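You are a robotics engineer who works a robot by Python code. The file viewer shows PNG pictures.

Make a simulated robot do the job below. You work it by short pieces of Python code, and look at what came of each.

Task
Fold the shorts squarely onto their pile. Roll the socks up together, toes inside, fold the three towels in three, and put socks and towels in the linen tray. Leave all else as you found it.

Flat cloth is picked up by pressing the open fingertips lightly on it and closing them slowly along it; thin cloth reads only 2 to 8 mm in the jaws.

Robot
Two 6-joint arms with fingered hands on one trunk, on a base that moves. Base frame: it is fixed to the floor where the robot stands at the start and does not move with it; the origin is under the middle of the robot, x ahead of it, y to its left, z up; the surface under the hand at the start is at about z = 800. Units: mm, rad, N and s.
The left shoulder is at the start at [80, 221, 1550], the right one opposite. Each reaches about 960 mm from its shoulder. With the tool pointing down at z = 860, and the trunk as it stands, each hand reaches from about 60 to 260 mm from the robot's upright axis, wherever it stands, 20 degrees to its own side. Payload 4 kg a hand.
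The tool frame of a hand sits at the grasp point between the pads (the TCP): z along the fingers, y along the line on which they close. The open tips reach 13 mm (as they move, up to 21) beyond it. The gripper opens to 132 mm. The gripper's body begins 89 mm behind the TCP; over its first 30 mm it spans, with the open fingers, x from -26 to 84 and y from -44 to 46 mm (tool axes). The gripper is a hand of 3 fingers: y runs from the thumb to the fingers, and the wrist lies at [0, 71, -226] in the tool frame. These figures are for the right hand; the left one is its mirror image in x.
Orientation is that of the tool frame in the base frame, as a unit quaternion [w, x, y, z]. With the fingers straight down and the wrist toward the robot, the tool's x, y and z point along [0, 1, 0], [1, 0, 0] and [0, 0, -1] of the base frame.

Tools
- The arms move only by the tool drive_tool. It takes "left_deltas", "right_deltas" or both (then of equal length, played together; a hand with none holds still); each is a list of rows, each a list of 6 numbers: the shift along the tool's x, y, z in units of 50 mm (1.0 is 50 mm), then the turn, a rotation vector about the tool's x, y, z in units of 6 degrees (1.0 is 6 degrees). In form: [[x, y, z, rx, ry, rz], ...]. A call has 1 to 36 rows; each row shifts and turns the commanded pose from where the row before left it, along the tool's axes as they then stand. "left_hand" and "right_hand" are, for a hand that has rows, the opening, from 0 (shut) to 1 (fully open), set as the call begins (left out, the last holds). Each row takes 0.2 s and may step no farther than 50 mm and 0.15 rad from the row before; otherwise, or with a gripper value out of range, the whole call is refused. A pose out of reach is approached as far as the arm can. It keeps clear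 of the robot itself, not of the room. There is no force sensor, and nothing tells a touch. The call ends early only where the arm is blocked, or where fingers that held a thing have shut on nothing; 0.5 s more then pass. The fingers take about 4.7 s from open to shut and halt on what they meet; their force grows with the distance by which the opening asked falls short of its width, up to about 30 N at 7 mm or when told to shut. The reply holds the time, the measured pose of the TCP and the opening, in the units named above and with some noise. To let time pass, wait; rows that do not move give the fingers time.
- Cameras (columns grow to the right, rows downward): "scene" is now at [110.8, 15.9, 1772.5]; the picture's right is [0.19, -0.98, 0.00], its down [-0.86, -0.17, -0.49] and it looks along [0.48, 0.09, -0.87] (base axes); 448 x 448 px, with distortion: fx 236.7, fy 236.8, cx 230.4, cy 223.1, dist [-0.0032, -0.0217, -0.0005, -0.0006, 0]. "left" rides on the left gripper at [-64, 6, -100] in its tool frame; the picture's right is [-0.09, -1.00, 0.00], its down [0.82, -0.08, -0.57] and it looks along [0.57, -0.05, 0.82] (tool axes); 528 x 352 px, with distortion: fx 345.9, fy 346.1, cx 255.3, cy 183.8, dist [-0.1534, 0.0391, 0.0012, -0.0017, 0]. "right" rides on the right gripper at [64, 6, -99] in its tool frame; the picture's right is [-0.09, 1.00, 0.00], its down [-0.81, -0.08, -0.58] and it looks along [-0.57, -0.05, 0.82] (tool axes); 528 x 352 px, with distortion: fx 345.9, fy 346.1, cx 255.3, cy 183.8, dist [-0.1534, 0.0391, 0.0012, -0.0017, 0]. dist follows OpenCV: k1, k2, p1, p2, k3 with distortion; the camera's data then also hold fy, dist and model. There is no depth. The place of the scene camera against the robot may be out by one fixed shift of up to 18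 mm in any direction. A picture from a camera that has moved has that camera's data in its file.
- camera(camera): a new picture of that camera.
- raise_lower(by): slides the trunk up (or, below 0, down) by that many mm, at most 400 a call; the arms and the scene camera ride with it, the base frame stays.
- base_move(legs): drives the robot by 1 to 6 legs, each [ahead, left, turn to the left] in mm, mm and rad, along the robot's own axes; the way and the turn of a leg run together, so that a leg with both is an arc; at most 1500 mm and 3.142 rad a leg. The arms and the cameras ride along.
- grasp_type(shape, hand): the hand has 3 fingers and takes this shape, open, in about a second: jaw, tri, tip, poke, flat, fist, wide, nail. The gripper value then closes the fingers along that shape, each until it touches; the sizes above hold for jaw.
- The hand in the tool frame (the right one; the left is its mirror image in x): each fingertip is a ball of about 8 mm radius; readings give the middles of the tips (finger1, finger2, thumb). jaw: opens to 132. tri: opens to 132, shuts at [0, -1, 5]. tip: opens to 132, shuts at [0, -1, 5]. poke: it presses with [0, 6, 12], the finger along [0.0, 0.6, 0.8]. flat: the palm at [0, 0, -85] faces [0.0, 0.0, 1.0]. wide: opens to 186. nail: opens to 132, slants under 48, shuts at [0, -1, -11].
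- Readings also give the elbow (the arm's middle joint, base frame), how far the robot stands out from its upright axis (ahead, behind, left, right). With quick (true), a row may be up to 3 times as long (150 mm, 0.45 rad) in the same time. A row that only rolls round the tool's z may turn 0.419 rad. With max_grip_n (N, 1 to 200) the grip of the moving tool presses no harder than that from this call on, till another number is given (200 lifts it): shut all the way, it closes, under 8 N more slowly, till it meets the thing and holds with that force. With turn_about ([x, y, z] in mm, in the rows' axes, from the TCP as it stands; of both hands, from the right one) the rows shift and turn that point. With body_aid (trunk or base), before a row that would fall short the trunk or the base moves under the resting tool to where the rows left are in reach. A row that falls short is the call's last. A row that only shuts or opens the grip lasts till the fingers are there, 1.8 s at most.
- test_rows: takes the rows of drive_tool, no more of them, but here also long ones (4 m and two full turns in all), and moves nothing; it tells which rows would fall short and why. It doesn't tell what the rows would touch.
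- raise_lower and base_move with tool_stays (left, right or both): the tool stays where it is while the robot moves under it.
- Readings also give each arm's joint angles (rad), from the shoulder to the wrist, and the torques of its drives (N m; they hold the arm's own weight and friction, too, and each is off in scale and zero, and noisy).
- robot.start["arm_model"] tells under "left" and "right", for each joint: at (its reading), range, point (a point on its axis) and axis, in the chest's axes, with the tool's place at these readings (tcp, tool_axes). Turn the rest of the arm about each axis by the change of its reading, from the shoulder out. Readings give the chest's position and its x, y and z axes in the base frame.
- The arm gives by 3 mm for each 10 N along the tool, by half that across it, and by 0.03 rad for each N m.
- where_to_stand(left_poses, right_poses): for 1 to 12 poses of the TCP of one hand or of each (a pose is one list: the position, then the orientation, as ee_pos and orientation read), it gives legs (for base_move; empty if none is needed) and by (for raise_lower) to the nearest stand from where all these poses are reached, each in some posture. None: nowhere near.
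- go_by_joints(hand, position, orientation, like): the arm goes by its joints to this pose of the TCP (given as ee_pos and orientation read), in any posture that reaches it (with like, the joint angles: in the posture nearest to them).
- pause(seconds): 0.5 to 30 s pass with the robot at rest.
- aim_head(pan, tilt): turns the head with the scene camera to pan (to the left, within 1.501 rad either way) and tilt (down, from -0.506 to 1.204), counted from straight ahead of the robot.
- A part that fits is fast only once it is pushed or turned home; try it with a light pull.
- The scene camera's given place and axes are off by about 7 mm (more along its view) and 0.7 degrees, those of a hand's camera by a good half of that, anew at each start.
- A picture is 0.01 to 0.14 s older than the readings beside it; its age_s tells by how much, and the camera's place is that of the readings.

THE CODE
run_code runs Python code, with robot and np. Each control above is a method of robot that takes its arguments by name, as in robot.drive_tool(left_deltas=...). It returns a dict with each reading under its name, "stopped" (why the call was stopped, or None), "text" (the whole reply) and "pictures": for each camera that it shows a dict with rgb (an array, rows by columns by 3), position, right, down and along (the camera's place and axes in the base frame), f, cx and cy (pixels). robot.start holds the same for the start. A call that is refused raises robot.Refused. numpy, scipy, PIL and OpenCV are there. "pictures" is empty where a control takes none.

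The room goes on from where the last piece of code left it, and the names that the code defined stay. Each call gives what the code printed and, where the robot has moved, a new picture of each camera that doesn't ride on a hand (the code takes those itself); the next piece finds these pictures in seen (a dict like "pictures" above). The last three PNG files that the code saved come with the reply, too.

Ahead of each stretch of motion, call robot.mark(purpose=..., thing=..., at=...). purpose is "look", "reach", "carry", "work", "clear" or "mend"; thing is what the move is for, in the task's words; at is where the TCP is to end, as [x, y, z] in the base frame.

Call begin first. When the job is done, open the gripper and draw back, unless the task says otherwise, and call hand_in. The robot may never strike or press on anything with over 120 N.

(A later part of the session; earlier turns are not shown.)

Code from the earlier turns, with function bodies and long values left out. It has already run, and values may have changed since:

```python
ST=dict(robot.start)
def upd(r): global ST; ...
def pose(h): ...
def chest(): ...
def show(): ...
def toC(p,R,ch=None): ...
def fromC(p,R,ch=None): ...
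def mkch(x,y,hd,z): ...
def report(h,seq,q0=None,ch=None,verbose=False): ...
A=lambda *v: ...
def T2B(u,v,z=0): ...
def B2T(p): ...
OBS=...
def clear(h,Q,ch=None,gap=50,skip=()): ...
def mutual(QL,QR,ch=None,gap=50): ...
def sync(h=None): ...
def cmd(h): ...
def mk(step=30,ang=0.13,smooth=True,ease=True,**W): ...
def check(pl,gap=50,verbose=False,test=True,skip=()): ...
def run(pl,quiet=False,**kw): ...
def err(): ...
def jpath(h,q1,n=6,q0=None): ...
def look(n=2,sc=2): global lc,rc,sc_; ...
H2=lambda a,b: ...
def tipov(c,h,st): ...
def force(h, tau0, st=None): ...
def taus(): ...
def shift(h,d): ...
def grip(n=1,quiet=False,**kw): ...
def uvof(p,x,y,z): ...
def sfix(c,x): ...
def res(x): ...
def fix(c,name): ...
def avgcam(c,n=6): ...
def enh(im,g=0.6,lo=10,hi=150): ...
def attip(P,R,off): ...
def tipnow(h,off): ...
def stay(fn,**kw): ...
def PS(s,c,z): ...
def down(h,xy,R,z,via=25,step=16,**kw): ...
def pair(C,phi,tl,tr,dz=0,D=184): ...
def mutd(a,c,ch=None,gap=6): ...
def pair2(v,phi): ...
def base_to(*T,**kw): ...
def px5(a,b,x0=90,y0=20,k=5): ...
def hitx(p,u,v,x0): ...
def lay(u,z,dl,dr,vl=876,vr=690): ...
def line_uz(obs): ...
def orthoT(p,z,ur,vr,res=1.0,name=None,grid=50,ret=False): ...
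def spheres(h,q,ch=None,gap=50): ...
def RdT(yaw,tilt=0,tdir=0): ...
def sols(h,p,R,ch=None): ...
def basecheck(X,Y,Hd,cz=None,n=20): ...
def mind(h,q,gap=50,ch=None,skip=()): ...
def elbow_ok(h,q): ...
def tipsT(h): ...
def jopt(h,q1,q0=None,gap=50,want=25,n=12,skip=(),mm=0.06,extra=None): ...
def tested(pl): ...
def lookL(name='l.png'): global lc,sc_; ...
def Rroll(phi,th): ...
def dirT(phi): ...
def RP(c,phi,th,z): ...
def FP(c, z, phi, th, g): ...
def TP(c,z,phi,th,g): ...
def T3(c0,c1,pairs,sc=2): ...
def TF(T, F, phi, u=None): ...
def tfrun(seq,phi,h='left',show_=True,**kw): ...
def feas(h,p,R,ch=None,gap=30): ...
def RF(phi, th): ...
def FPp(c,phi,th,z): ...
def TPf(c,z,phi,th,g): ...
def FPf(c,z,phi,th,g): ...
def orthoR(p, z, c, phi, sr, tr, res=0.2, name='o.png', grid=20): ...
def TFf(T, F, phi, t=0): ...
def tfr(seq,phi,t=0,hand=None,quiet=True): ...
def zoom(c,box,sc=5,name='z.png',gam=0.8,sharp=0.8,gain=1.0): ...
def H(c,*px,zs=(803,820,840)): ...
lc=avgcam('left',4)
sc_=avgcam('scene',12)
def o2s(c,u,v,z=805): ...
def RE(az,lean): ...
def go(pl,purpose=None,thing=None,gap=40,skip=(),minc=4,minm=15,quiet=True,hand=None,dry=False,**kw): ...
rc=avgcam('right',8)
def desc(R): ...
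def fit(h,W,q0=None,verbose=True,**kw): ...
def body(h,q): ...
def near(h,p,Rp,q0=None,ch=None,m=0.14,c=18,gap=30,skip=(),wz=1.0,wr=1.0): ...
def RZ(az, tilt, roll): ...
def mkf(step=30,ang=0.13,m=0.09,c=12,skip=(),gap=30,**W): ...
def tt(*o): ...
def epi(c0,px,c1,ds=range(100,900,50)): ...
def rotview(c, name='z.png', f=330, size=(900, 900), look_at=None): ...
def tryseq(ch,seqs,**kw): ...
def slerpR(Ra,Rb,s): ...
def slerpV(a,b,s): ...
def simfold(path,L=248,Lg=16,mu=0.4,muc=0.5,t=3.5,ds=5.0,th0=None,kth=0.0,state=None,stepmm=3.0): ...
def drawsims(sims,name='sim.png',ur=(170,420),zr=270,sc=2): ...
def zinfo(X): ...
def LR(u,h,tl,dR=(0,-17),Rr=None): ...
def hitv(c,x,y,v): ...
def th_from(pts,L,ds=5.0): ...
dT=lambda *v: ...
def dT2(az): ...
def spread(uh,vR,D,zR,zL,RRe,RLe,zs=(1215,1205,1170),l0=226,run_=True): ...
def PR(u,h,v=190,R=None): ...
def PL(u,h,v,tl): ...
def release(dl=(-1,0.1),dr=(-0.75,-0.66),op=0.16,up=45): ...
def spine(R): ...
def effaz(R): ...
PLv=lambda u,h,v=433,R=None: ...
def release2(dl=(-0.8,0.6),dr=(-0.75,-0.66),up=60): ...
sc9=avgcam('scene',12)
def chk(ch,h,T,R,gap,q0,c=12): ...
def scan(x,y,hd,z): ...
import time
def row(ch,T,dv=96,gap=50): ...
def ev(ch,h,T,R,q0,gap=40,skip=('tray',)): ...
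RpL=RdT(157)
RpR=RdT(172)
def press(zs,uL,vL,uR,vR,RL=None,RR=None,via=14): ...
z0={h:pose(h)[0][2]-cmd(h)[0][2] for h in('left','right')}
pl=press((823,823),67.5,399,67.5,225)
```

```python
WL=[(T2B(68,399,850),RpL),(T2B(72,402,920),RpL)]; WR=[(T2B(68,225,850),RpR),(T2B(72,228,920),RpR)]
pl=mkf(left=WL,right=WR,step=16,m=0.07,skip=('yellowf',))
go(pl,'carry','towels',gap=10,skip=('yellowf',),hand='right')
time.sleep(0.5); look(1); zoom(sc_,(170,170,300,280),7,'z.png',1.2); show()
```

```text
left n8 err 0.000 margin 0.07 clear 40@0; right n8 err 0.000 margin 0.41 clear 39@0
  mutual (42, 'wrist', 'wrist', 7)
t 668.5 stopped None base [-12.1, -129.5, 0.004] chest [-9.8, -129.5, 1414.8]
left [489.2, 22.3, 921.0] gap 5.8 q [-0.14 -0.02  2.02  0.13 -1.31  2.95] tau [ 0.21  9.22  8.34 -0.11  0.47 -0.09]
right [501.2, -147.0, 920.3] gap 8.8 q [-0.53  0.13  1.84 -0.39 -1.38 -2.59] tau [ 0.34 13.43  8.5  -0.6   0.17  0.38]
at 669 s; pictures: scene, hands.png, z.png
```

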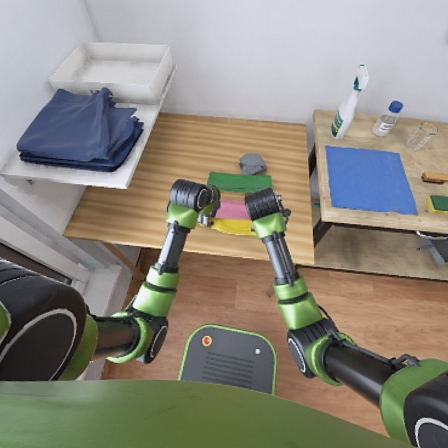

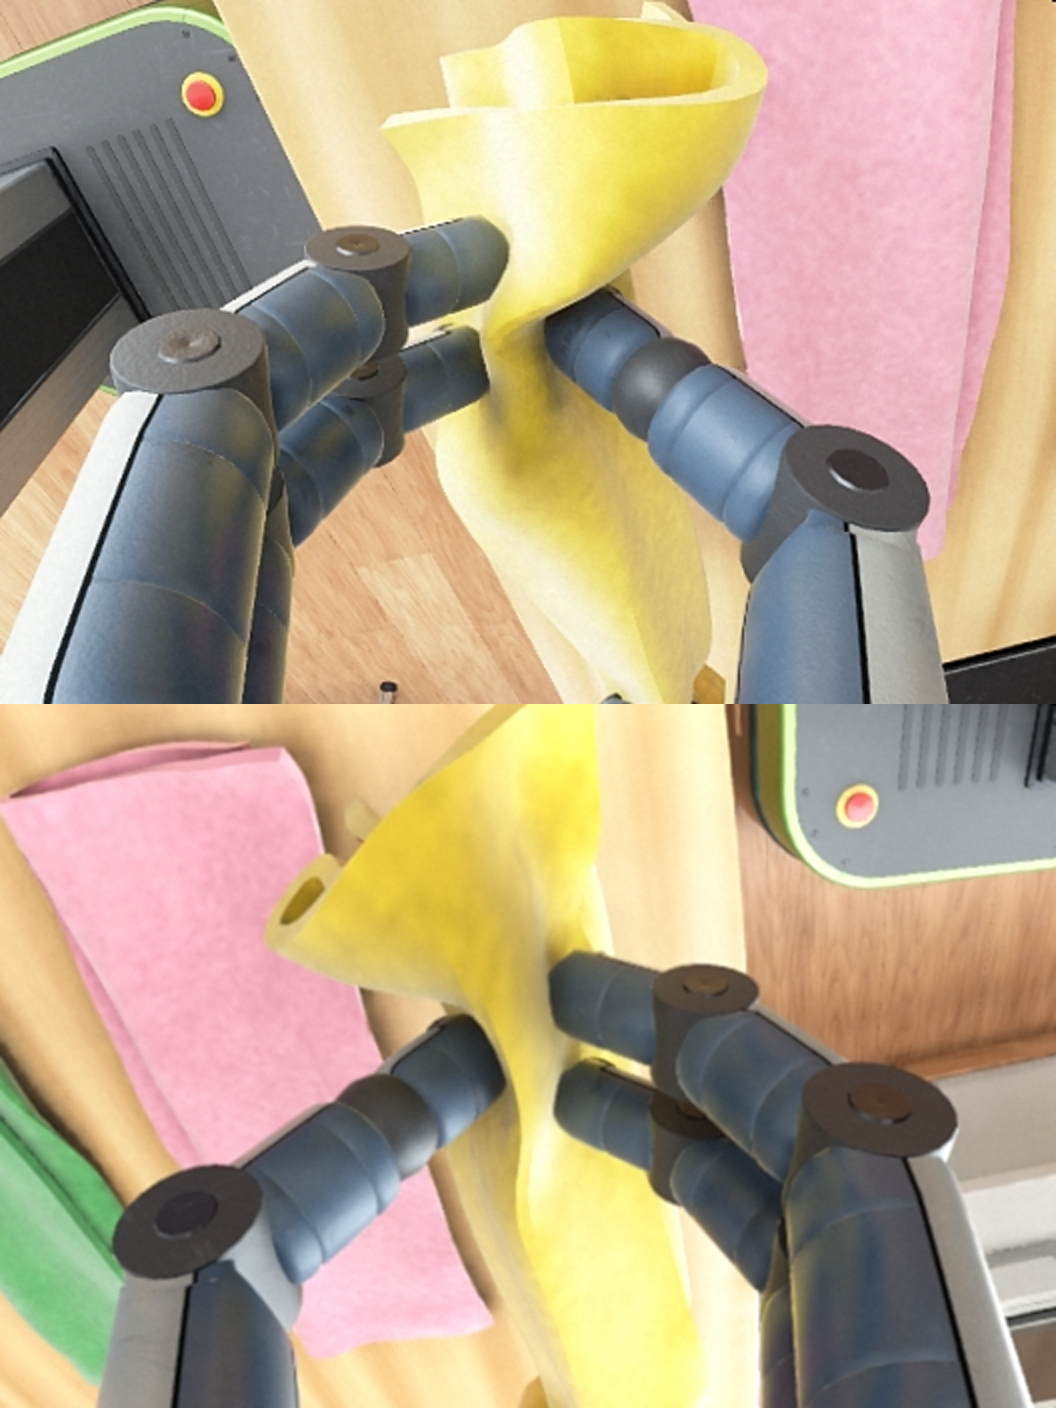

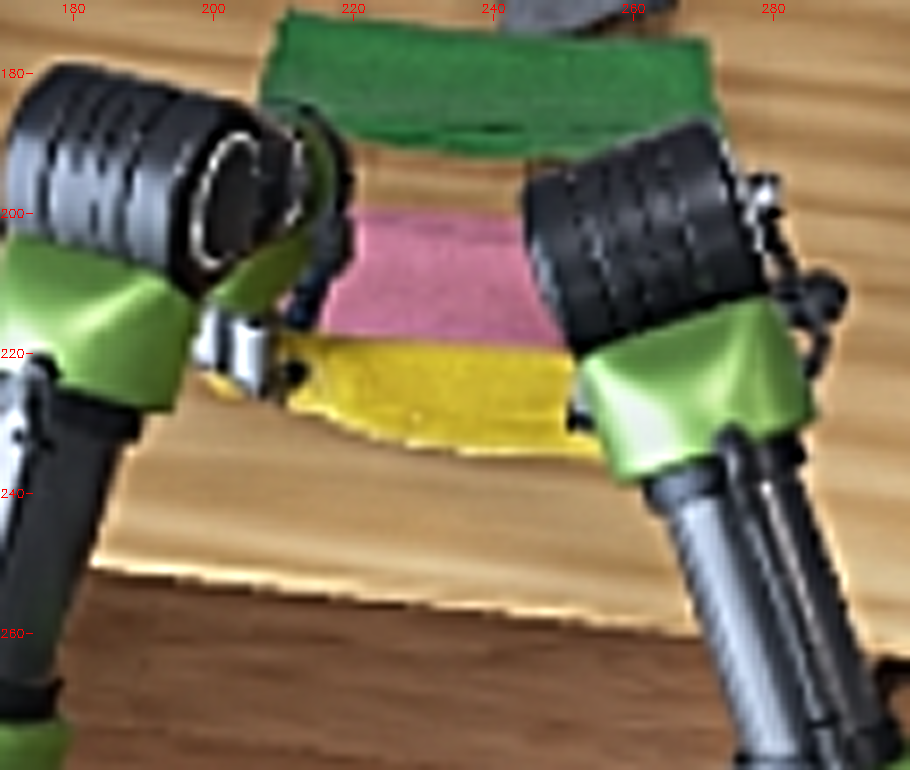

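```python
print(ST['trunk travel left (down, up)'])
B2=(160,140,10)
robot.mark(purpose='carry',thing='towels',at=[float(x) for x in T2B(455,678,1165)])
r=upd(robot.raise_lower(by=168)); show()
def relpose(T,R,B,z=None):
    c,Rc_=chest(); ch=mkch(B[0],B[1],B[2],c[2] if z is None else z); return fromC(*toC(T2B(*T),R,ch),None)
WL=[relpose((455,852,1295),RpL,B2)]; WR=[relpose((455,678,1295),RpR,B2)]
print(B2T(WL[0][0]),B2T(WR[0][0]),desc(WL[0][1]))
pl=mkf(left=WL,right=WR,step=30,m=0.07)
print([round(np.linalg.norm(a[0]-b[0])) for a,b in zip(pl['left'],pl['right'])])
go(pl,dry=True,gap=10)
```

```text
[-667.0, 173.0]
t 671.1 stopped None base [-12.1, -129.5, 0.004] chest [-9.7, -129.4, 1583.2]
left [488.9, 22.4, 1087.6] gap 5.8 q [-0.14 -0.02  2.02  0.13 -1.31  2.95] tau [ 0.26  9.23  8.61 -0.07  0.46 -0.07]
right [501.5, -146.6, 1087.2] gap 8.8 q [-0.53  0.13  1.83 -0.39 -1.38 -2.58] tau [ 0.92 13.33  8.31 -0.43  0.23  0.32]
[ 310.19  470.35 1293.58] [ 280.7   298.86 1293.69] z az 189 tilt 0 | y az 147 el 0
[174, 174, 174, 173, 173, 173, 173, 173, 174, 174, 174, 174]
left n12 err 0.000 margin 0.09 clear 118@3; right n12 err 0.000 margin 0.41 clear 259@0
  mutual (41, 'wrist', 'wrist', 1)
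at 672 s; pictures: scene
```

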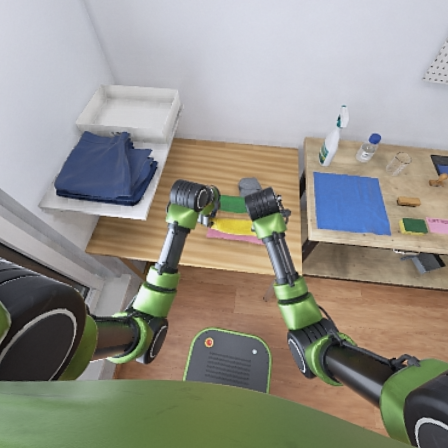

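```python
scA=sc9; scB=avgcam('scene',10); zoom(scB,(30,60,200,230),6,'z.png',1.6)
go(pl,'carry','towels',gap=10,hand='right')
basecheck(*B2)
```

```text
left n12 err 0.000 margin 0.09 clear 118@3; right n12 err 0.000 margin 0.41 clear 259@0
  mutual (41, 'wrist', 'wrist', 1)
left {'lwall': (31, 'wrist', np.float64(1.0)), 'pile': (67, 'elbow', np.float64(0.84))}
right {}
at 676 s; pictures: scene, z.png
```

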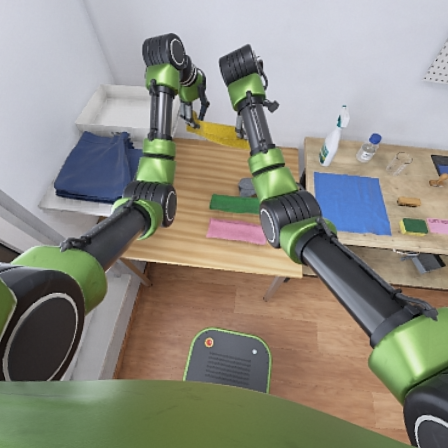

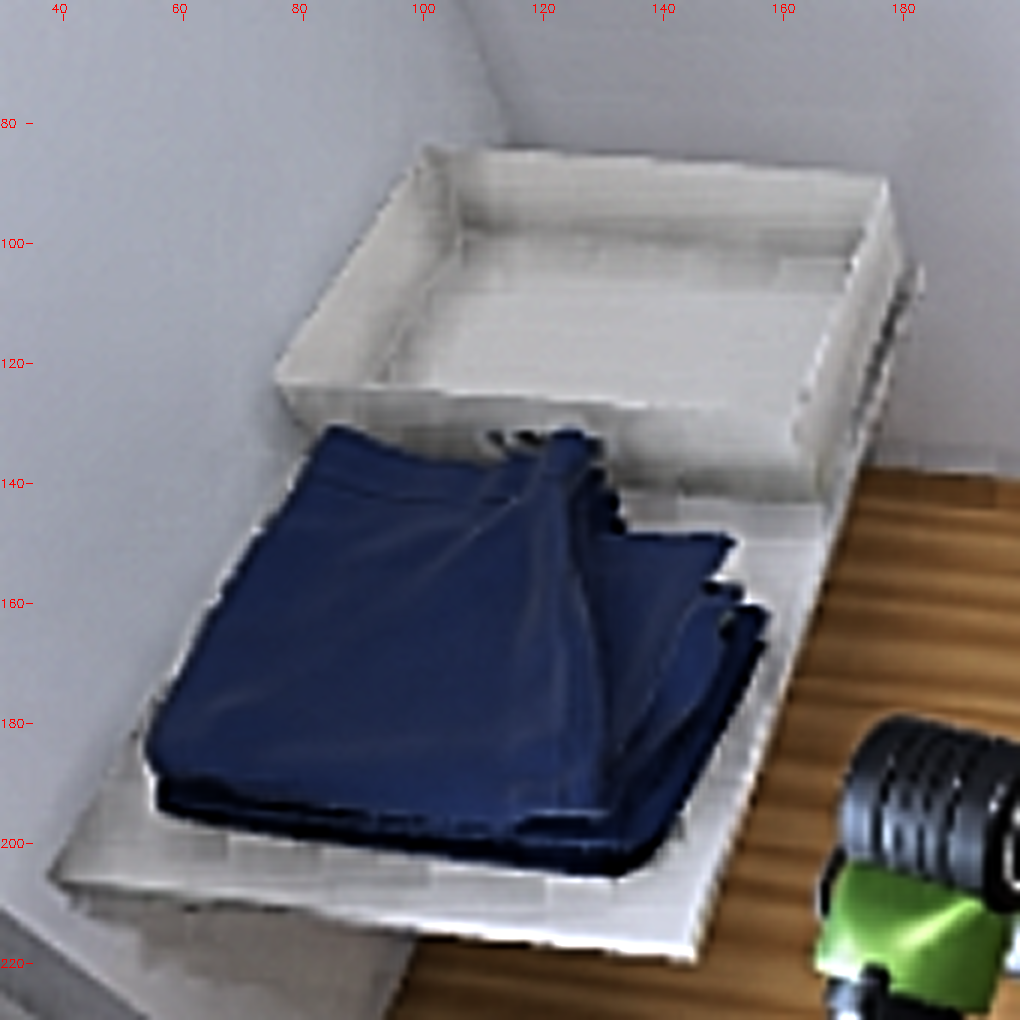

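```python
for a,b in [((49,79),(75.5,122)),((149,85),(162,128)),((169,45),(177,89)),((82,42),(100.5,84)),((155,103),(166.5,143)),((104,87),(124,131))]:
    tt((scA,*a),(scB,*b))
robot.mark(purpose='carry',thing='towels',at=[float(x) for x in T2B(455,670,1295)])
r=base_to((160,128,10)); show()
print(B2T(pose('left')[0]),B2T(pose('right')[0])); look(1)
```

```text
[ 376.  963. 1201.] [0.5, 0.5] dist to R tcp 674
[ 400.  632. 1185.] [0.8, 0.8] dist to R tcp 366
[ 631.  622. 1200.] [0.7, 0.7] dist to R tcp 483
[ 636.  970. 1197.] [0.7, 0.7] dist to R tcp 762
[ 359.  611. 1149.] [0.2, 0.2] dist to R tcp 348
[ 349.  759. 1200.] [0.1, 0.1] dist to R tcp 470
t 679.3 stopped None base [155.5, 130.1, 0.185] chest [162.3, 132.2, 1583.2]
left [838.2, 489.8, 1295.8] gap 5.8 q [ 0.07  0.79  1.43  0.36 -1.6   2.68] tau [ 0.73 23.21  7.47  0.23  0.64 -0.03]
right [850.6, 323.1, 1294.0] gap 8.8 q [-0.5   0.93  1.15 -0.46 -1.53 -2.51] tau [ 0.61 25.12  8.03 -0.49  0.43  0.36]
[ 450.05  842.83 1295.8 ] [ 451.37  675.67 1294.  ]
at 680 s; pictures: scene, hands.png
```

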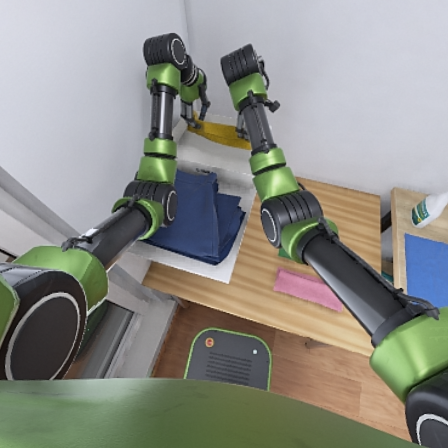

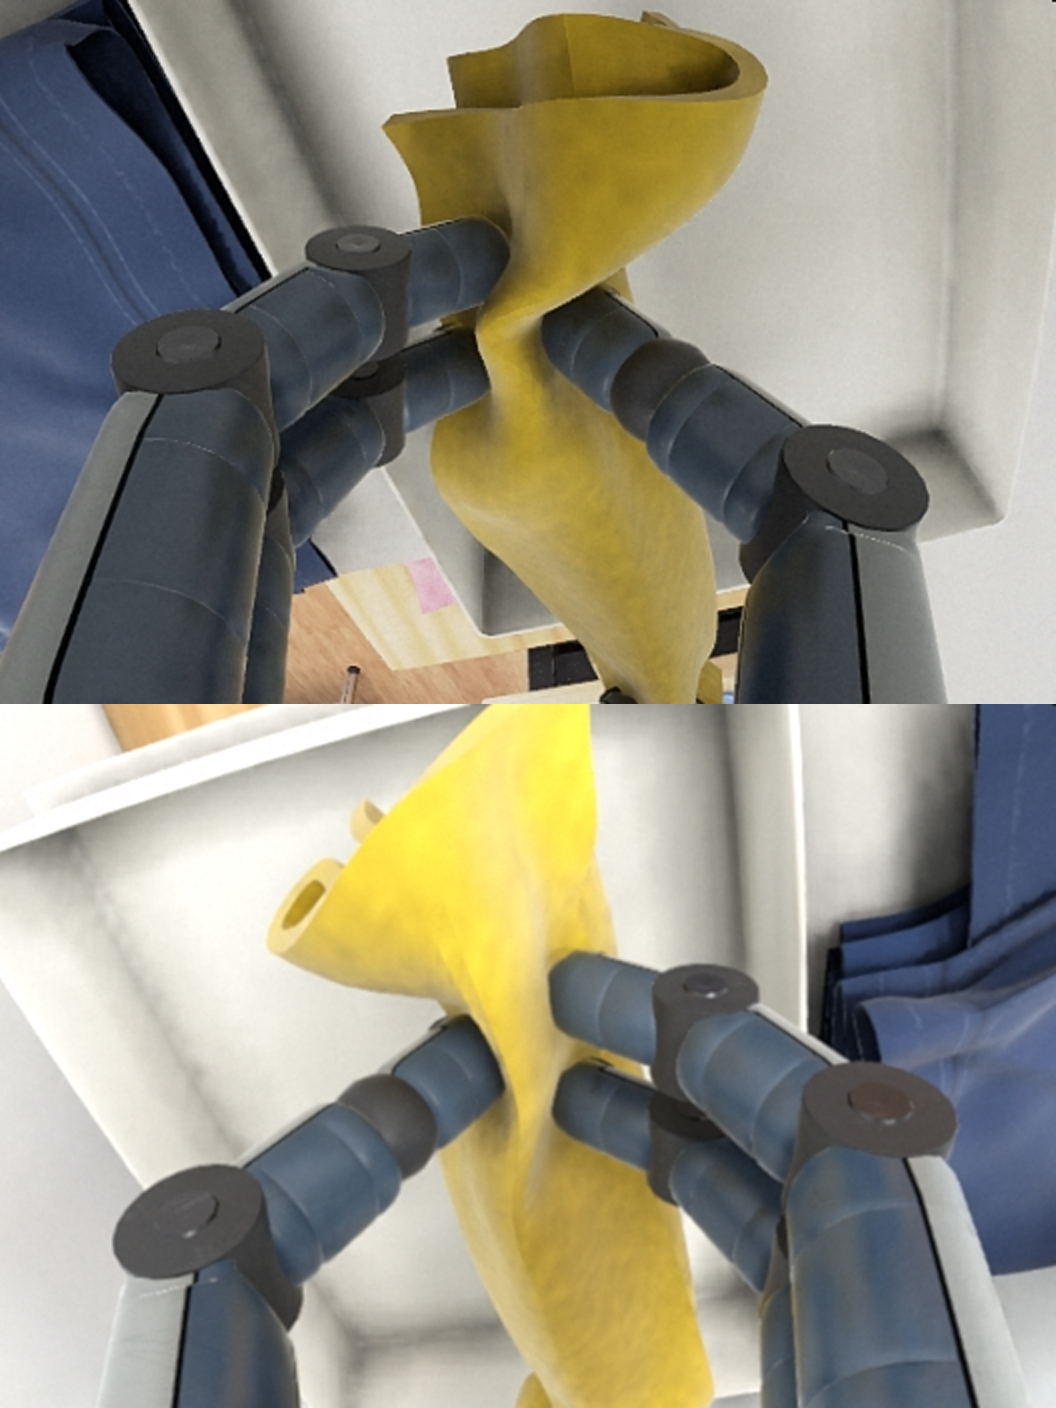

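```python
def two(z,name,ur=(320,680),vr=(570,1000),res=0.8):
    a=orthoT(lc,z,ur,vr,res,ret=True); b=orthoT(rc,z,ur,vr,res,ret=True)
    return a,b
orthoT(lc,1203,(320,680),(570,1000),0.6,'o.png'); orthoT(rc,1203,(320,680),(570,1000),0.6,'o2.png')
H(lc,(243,317),(502,260),(65,0),zs=(1195,1203,1211))
H(lc,(470,217),(243,275),zs=(1132,))
H(rc,(401,20),(405,150),(200,8),(20,66),zs=(1195,1203,1211))
H(rc,(42,68),(178,318),(362,60),zs=(1132,))
```

```text
(243, 317) [[369.0, 617.0, 1195.0], [374.0, 629.0, 1203.0], [378.0, 640.0, 1211.0]]
(502, 260) [[624.0, 618.0, 1195.0], [618.0, 629.0, 1203.0], [612.0, 640.0, 1211.0]]
(65, 0) [[367.0, 919.0, 1195.0], [371.0, 918.0, 1203.0], [375.0, 918.0, 1211.0]]
(470, 217) [[623.0, 617.0, 1132.0]]
(243, 275) [[365.0, 608.0, 1132.0]]
(401, 20) [[367.0, 655.0, 1195.0], [370.0, 653.0, 1203.0], [373.0, 651.0, 1211.0]]
(405, 150) [[367.0, 739.0, 1195.0], [370.0, 733.0, 1203.0], [373.0, 728.0, 1211.0]]
(200, 8) [[472.0, 626.0, 1195.0], [471.0, 625.0, 1203.0], [470.0, 625.0, 1211.0]]
(20, 66) [[588.0, 626.0, 1195.0], [581.0, 626.0, 1203.0], [575.0, 625.0, 1211.0]]
(42, 68) [[618.0, 638.0, 1132.0]]
(178, 318) [[626.0, 966.0, 1132.0]]
(362, 60) [[376.0, 693.0, 1132.0]]
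at 680 s; pictures: o.png, o2.png
```

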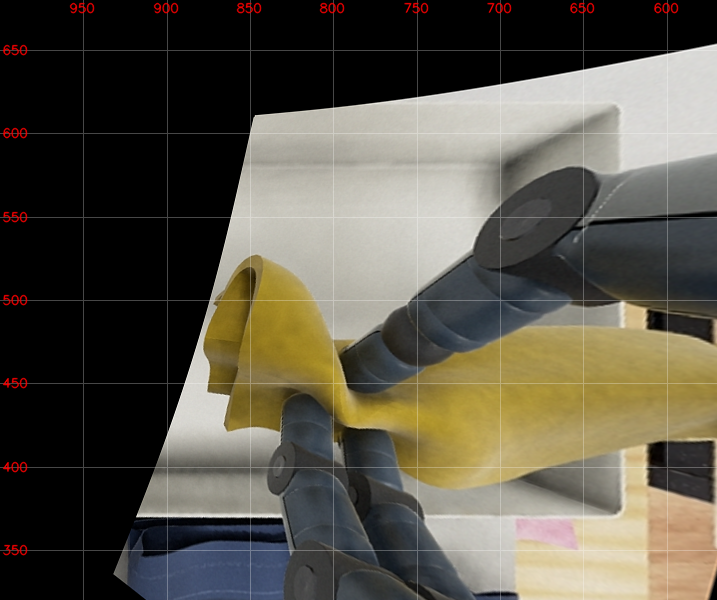

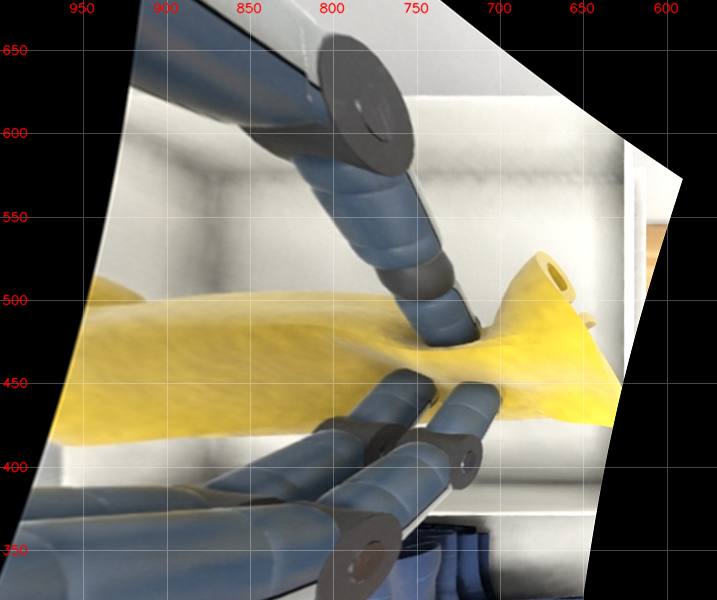

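```python
OBS['tray']=((366,619,1130),(624,972,1204))
OBS['trN']=((368,620,1130),(374,970,1203)); OBS['trF']=((616,620,1130),(622,970,1203)); OBS['trR']=((368,621,1130),(622,627,1203)); OBS['trL']=((368,964,1130),(622,970,1203))
def placeplan(u,vL,vR,z,ztop=1250):
    WL=[(T2B(u+10,vL,ztop),RpL),(T2B(u+12,vL,z+34),RpL),(T2B(u+3,vL,z+12),RpL),(T2B(u,vL,z),RpL)]
    WR=[(T2B(u+10,vR,ztop),RpR),(T2B(u+12,vR,z+34),RpR),(T2B(u+3,vR,z+12),RpR),(T2B(u,vR,z),RpR)]
    return mkf(left=WL,right=WR,step=16,m=0.07,c=8,skip=('tray','shelf'))
pl=placeplan(451,860,686,1157)
go(pl,'carry','towels',gap=10,skip=('tray','shelf'),hand='right')
show(); err(); look(1)
```

```text
left n10 err 0.000 margin 0.34 clear 17@3; right n10 err 0.000 margin 0.50 clear 24@9
  mutual (43, 'wrist', 'wrist', 0)
t 683.2 stopped None base [155.5, 130.1, 0.185] chest [161.0, 132.9, 1583.3]
left [837.3, 505.1, 1160.2] gap 6.1 q [ 0.1   0.65  1.26  0.39 -1.32  2.55] tau [ 0.21 17.64  5.93 -0.11  0.03  0.  ]
right [849.2, 337.6, 1159.7] gap 9.2 q [-0.52  0.84  0.91 -0.5  -1.24 -2.34] tau [ 0.3  18.81  4.96 -0.16 -0.34  0.35]
   left meas-cmd [-0.71 -1.9   3.2 ] rot [ 0.17 -0.44  0.4 ] tips [[-12.8, 6.8, 4.1], [11.6, 8.7, 5.5], [0.0, -15.6, 4.1]]
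   right meas-cmd [-0.34  4.22  2.7 ] rot [-0.34 -0.31  0.23] tips [[12.1, 12.2, 5.0], [-12.3, 12.2, 4.7], [0.0, -10.3, 2.1]]
at 683 s; pictures: scene, hands.png
```

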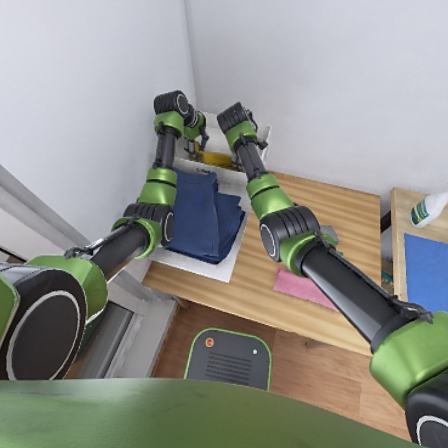

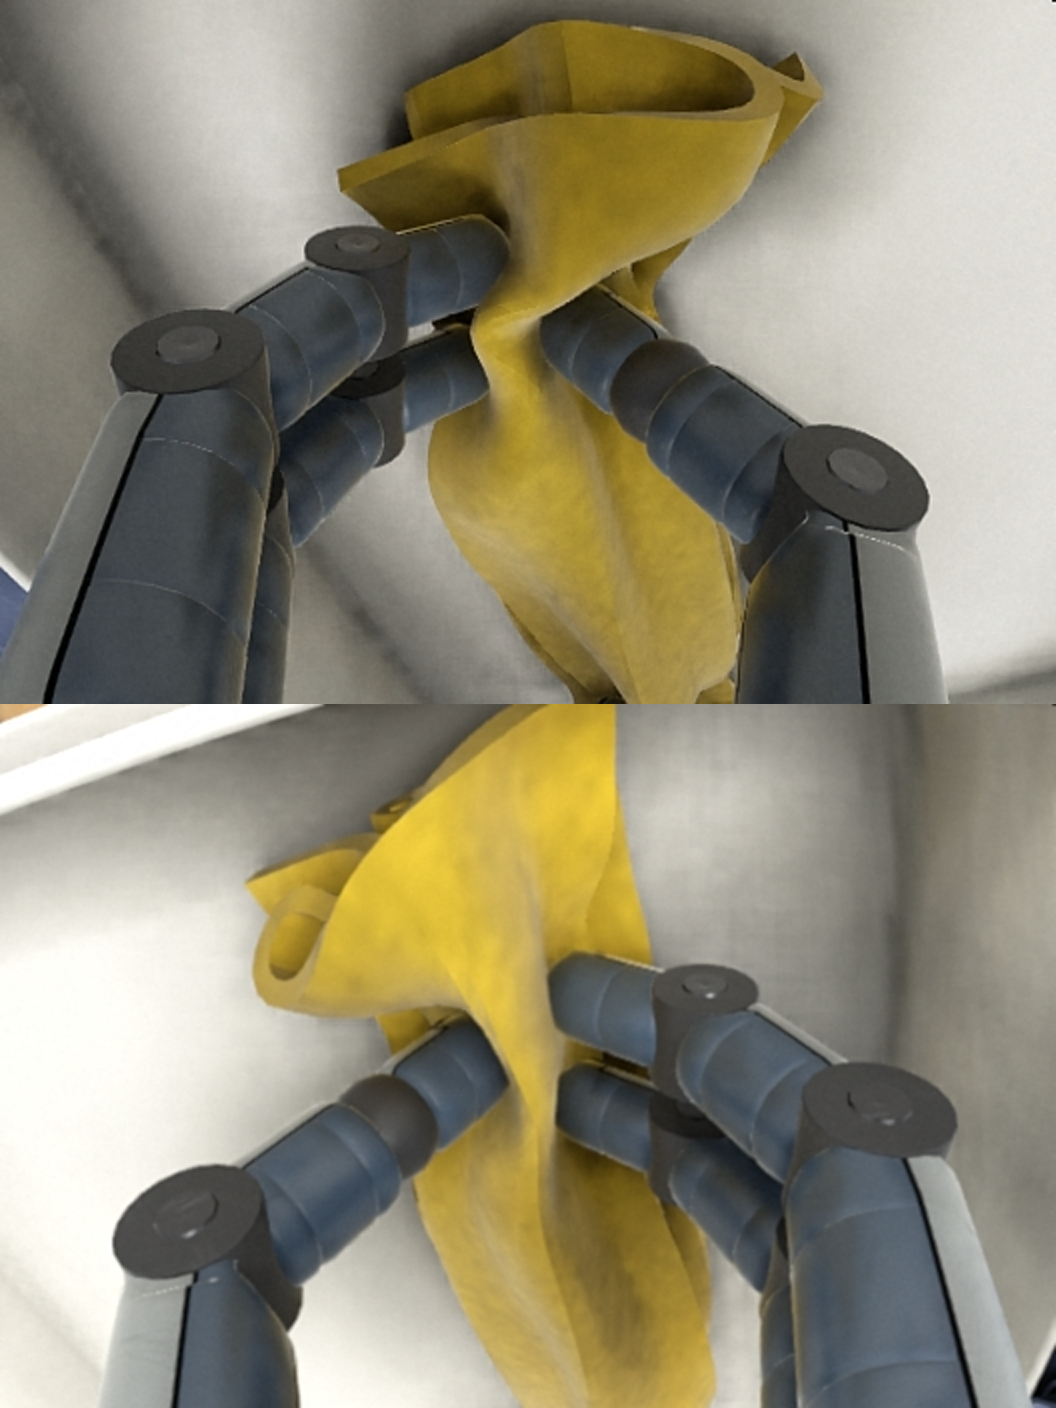

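```python
robot.mark(purpose='clear',thing='towels',at=[float(x) for x in cmd('right')[0]])
grip(1,left=0.38,right=0.38); look(1)
```

```text
t 684.7 stopped None base [155.5, 130.1, 0.185] chest [162.3, 133.2, 1583.2]
left [837.8, 505.0, 1158.0] gap 55.1 q [ 0.1   0.65  1.26  0.39 -1.32  2.54] tau [-0.31 20.33  7.47  0.14  0.32 -0.01]
right [849.4, 336.7, 1157.1] gap 56.8 q [-0.51  0.84  0.91 -0.5  -1.25 -2.33] tau [ 0.31 22.38  6.9  -0.27  0.04  0.31]
   left meas-cmd [-1.2  -2.1   1.77] rot [ 0.12 -0.39 -0.08] tips [[-11.7, 33.0, 5.6], [12.3, 34.8, 6.1], [-0.1, -39.3, 5.1]]
   right meas-cmd [-1.11  3.22  0.83] rot [-0.48 -0.19 -0.25] tips [[12.1, 39.0, 5.1], [-12.4, 37.9, 5.4], [0.0, -34.7, 3.5]]
at 685 s; pictures: scene, hands.png
```

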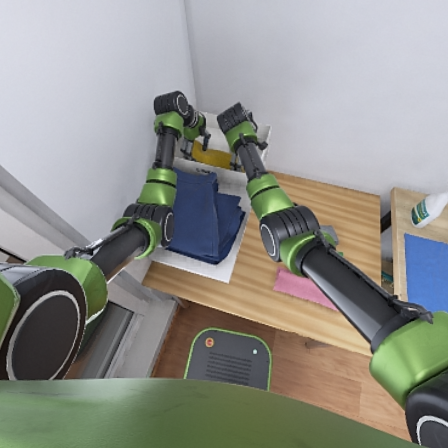

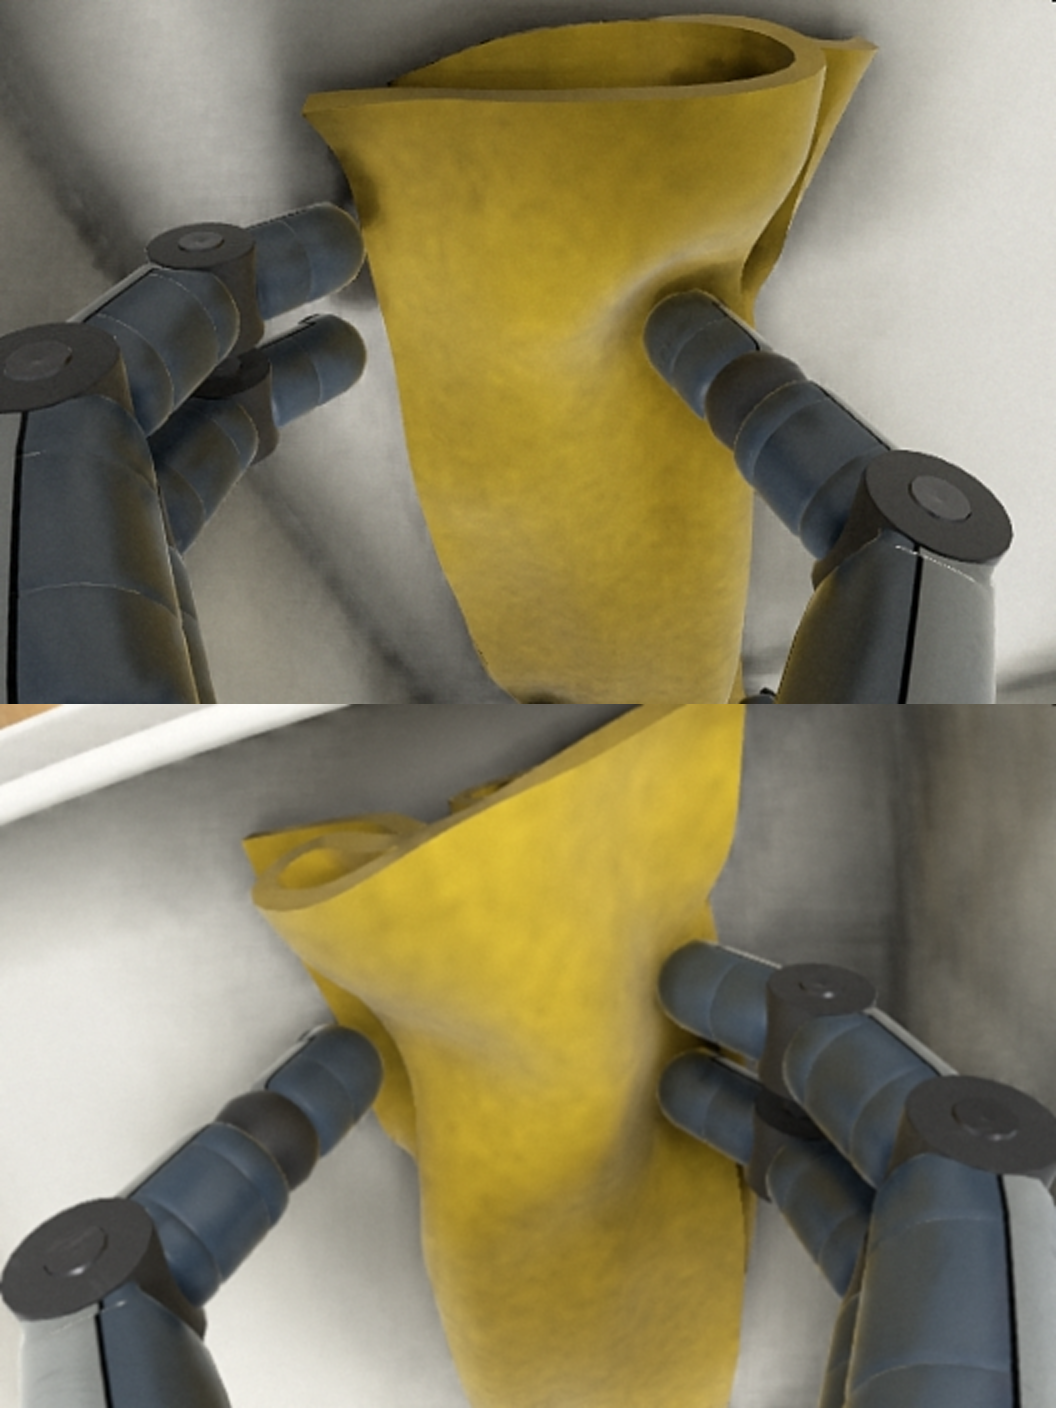

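```python
WL=[(T2B(451,860,1185),RpL),(T2B(451,858,1225),RpL)]; WR=[(T2B(451,686,1185),RpR),(T2B(451,686,1225),RpR)]
pl=mkf(left=WL,right=WR,step=16,m=0.07,c=8,skip=('tray','shelf'))
go(pl,'clear','towels',gap=50,skip=('tray','shelf'),hand='right')
time.sleep(1); look(1); zoom(sc_,(170,110,280,190),9,'z.png',1.0)
```

```text
left n6 err 0.000 margin 0.40 clear 17@1; right n6 err 0.000 margin 0.58 clear 17@0
  mutual (43, 'wrist', 'wrist', 5)
at 687 s; pictures: scene, hands.png, z.png
```

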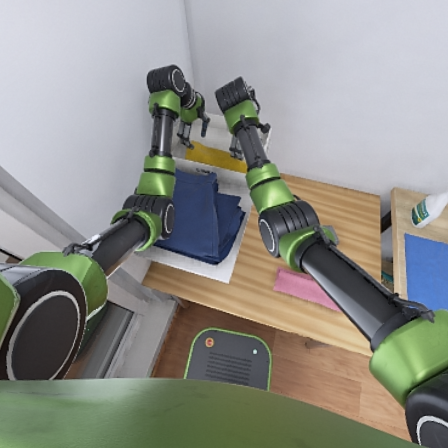

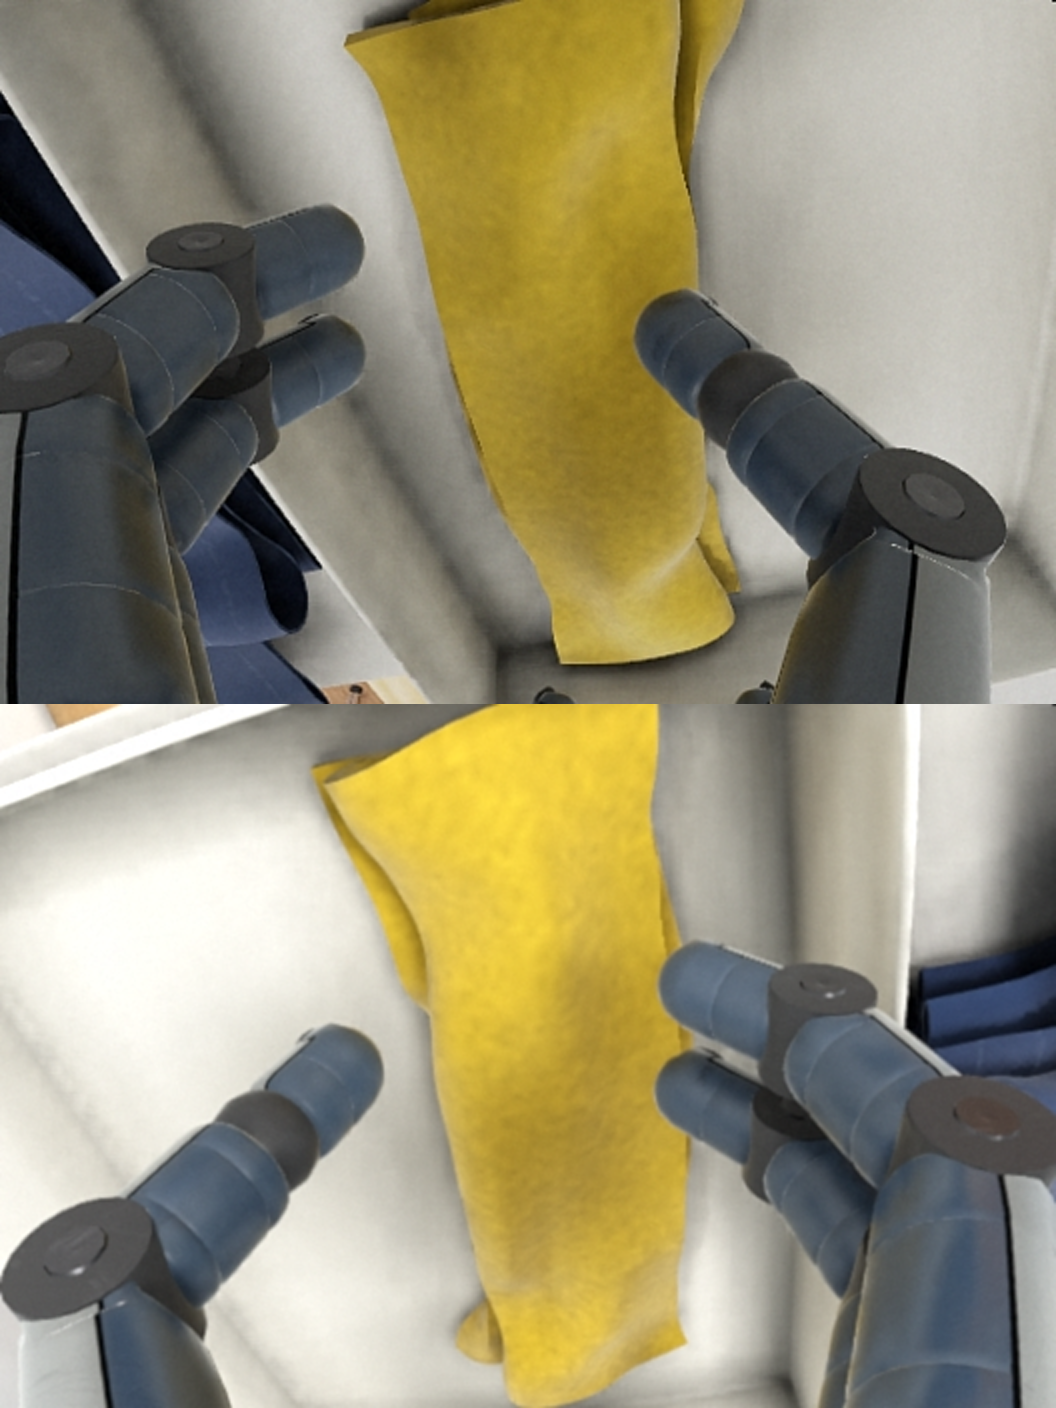

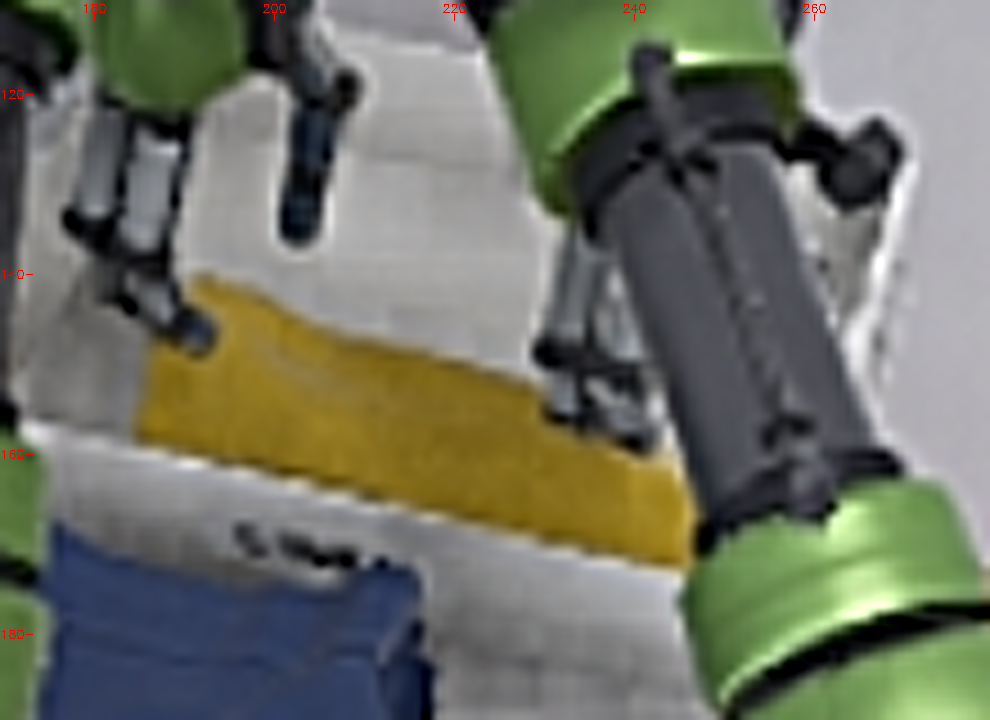

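```python
look(3)
orthoT(lc,1152,(370,560),(600,960),0.4,'o.png'); orthoT(rc,1152,(370,560),(600,960),0.4,'o2.png')
print('left near top corner'); tt((lc,173,21),(rc,343,320))
print('right near top corner'); tt((lc,280,331),(rc,330,-2))
print('right far bottom corner'); tt((lc,369,295),(rc,157,31))
print('right fold2'); tt((lc,366,312),(rc,164,39))
zoom(rc,(200,250,380,352),6,'z.png',1.2)
```

```text
left near top corner
[ 423.  900. 1148.] [0.4, 0.4] dist to R tcp 225
right near top corner
[ 407.  646. 1160.] [0.5, 0.5] dist to R tcp 89
right far bottom corner
[ 490.  643. 1141.] [0.8, 0.8] dist to R tcp 104
right fold2
[ 483.  645. 1159.] [0.5, 0.5] dist to R tcp 86
at 687 s; pictures: o.png, o2.png, z.png
```

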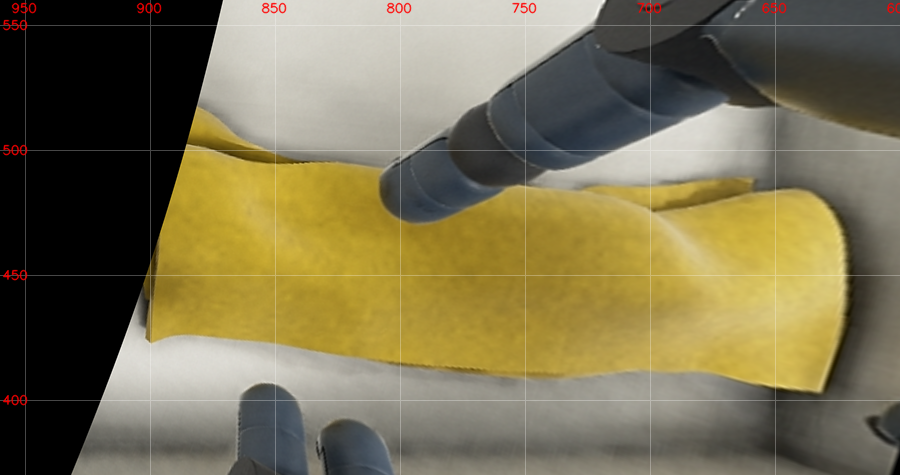

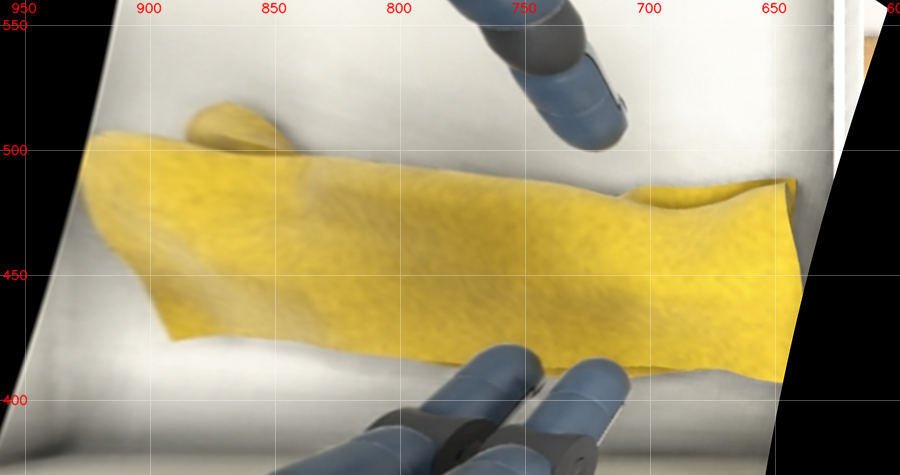

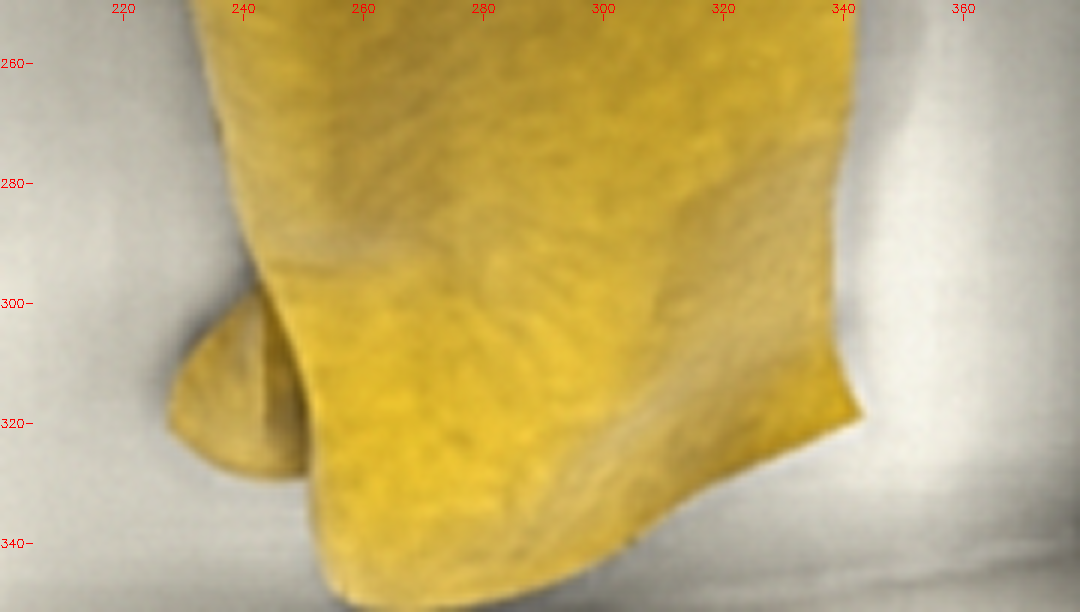

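```python
pl=press((1155,1155),461,860,446,686,via=22)
go(pl,'mend','towels',gap=44,skip=('tray','shelf'),hand='right',left_hand=0.32,right_hand=0.30)
show(); err(); look(1)
```

```text
left n7 err 0.000 margin 0.41 clear 17@4; right n7 err 0.000 margin 0.59 clear 13@6
  mutual (43, 'wrist', 'wrist', 0)
t 689.1 stopped None base [155.5, 130.1, 0.185] chest [161.6, 133.1, 1583.3]
left [846.0, 505.8, 1157.7] gap 42.2 q [ 0.1   0.67  1.22  0.39 -1.3   2.54] tau [-0.19 19.37  6.72  0.21  0.18 -0.01]
right [842.5, 336.9, 1157.2] gap 38.4 q [-0.52  0.82  0.94 -0.5  -1.26 -2.33] tau [ 1.48 21.38  6.21 -0.2   0.    0.39]
   left meas-cmd [-1.99 -1.86  2.7 ] rot [ 0.01 -0.41 -0.08] tips [[-11.9, 29.1, 5.4], [11.7, 28.8, 5.1], [-0.2, -30.2, 5.0]]
   right meas-cmd [-2.06  3.85  2.2 ] rot [-0.5  -0.31 -0.26] tips [[11.6, 26.4, 4.6], [-11.7, 27.0, 5.3], [-0.1, -29.3, 4.3]]
at 689 s; pictures: scene, hands.png
```

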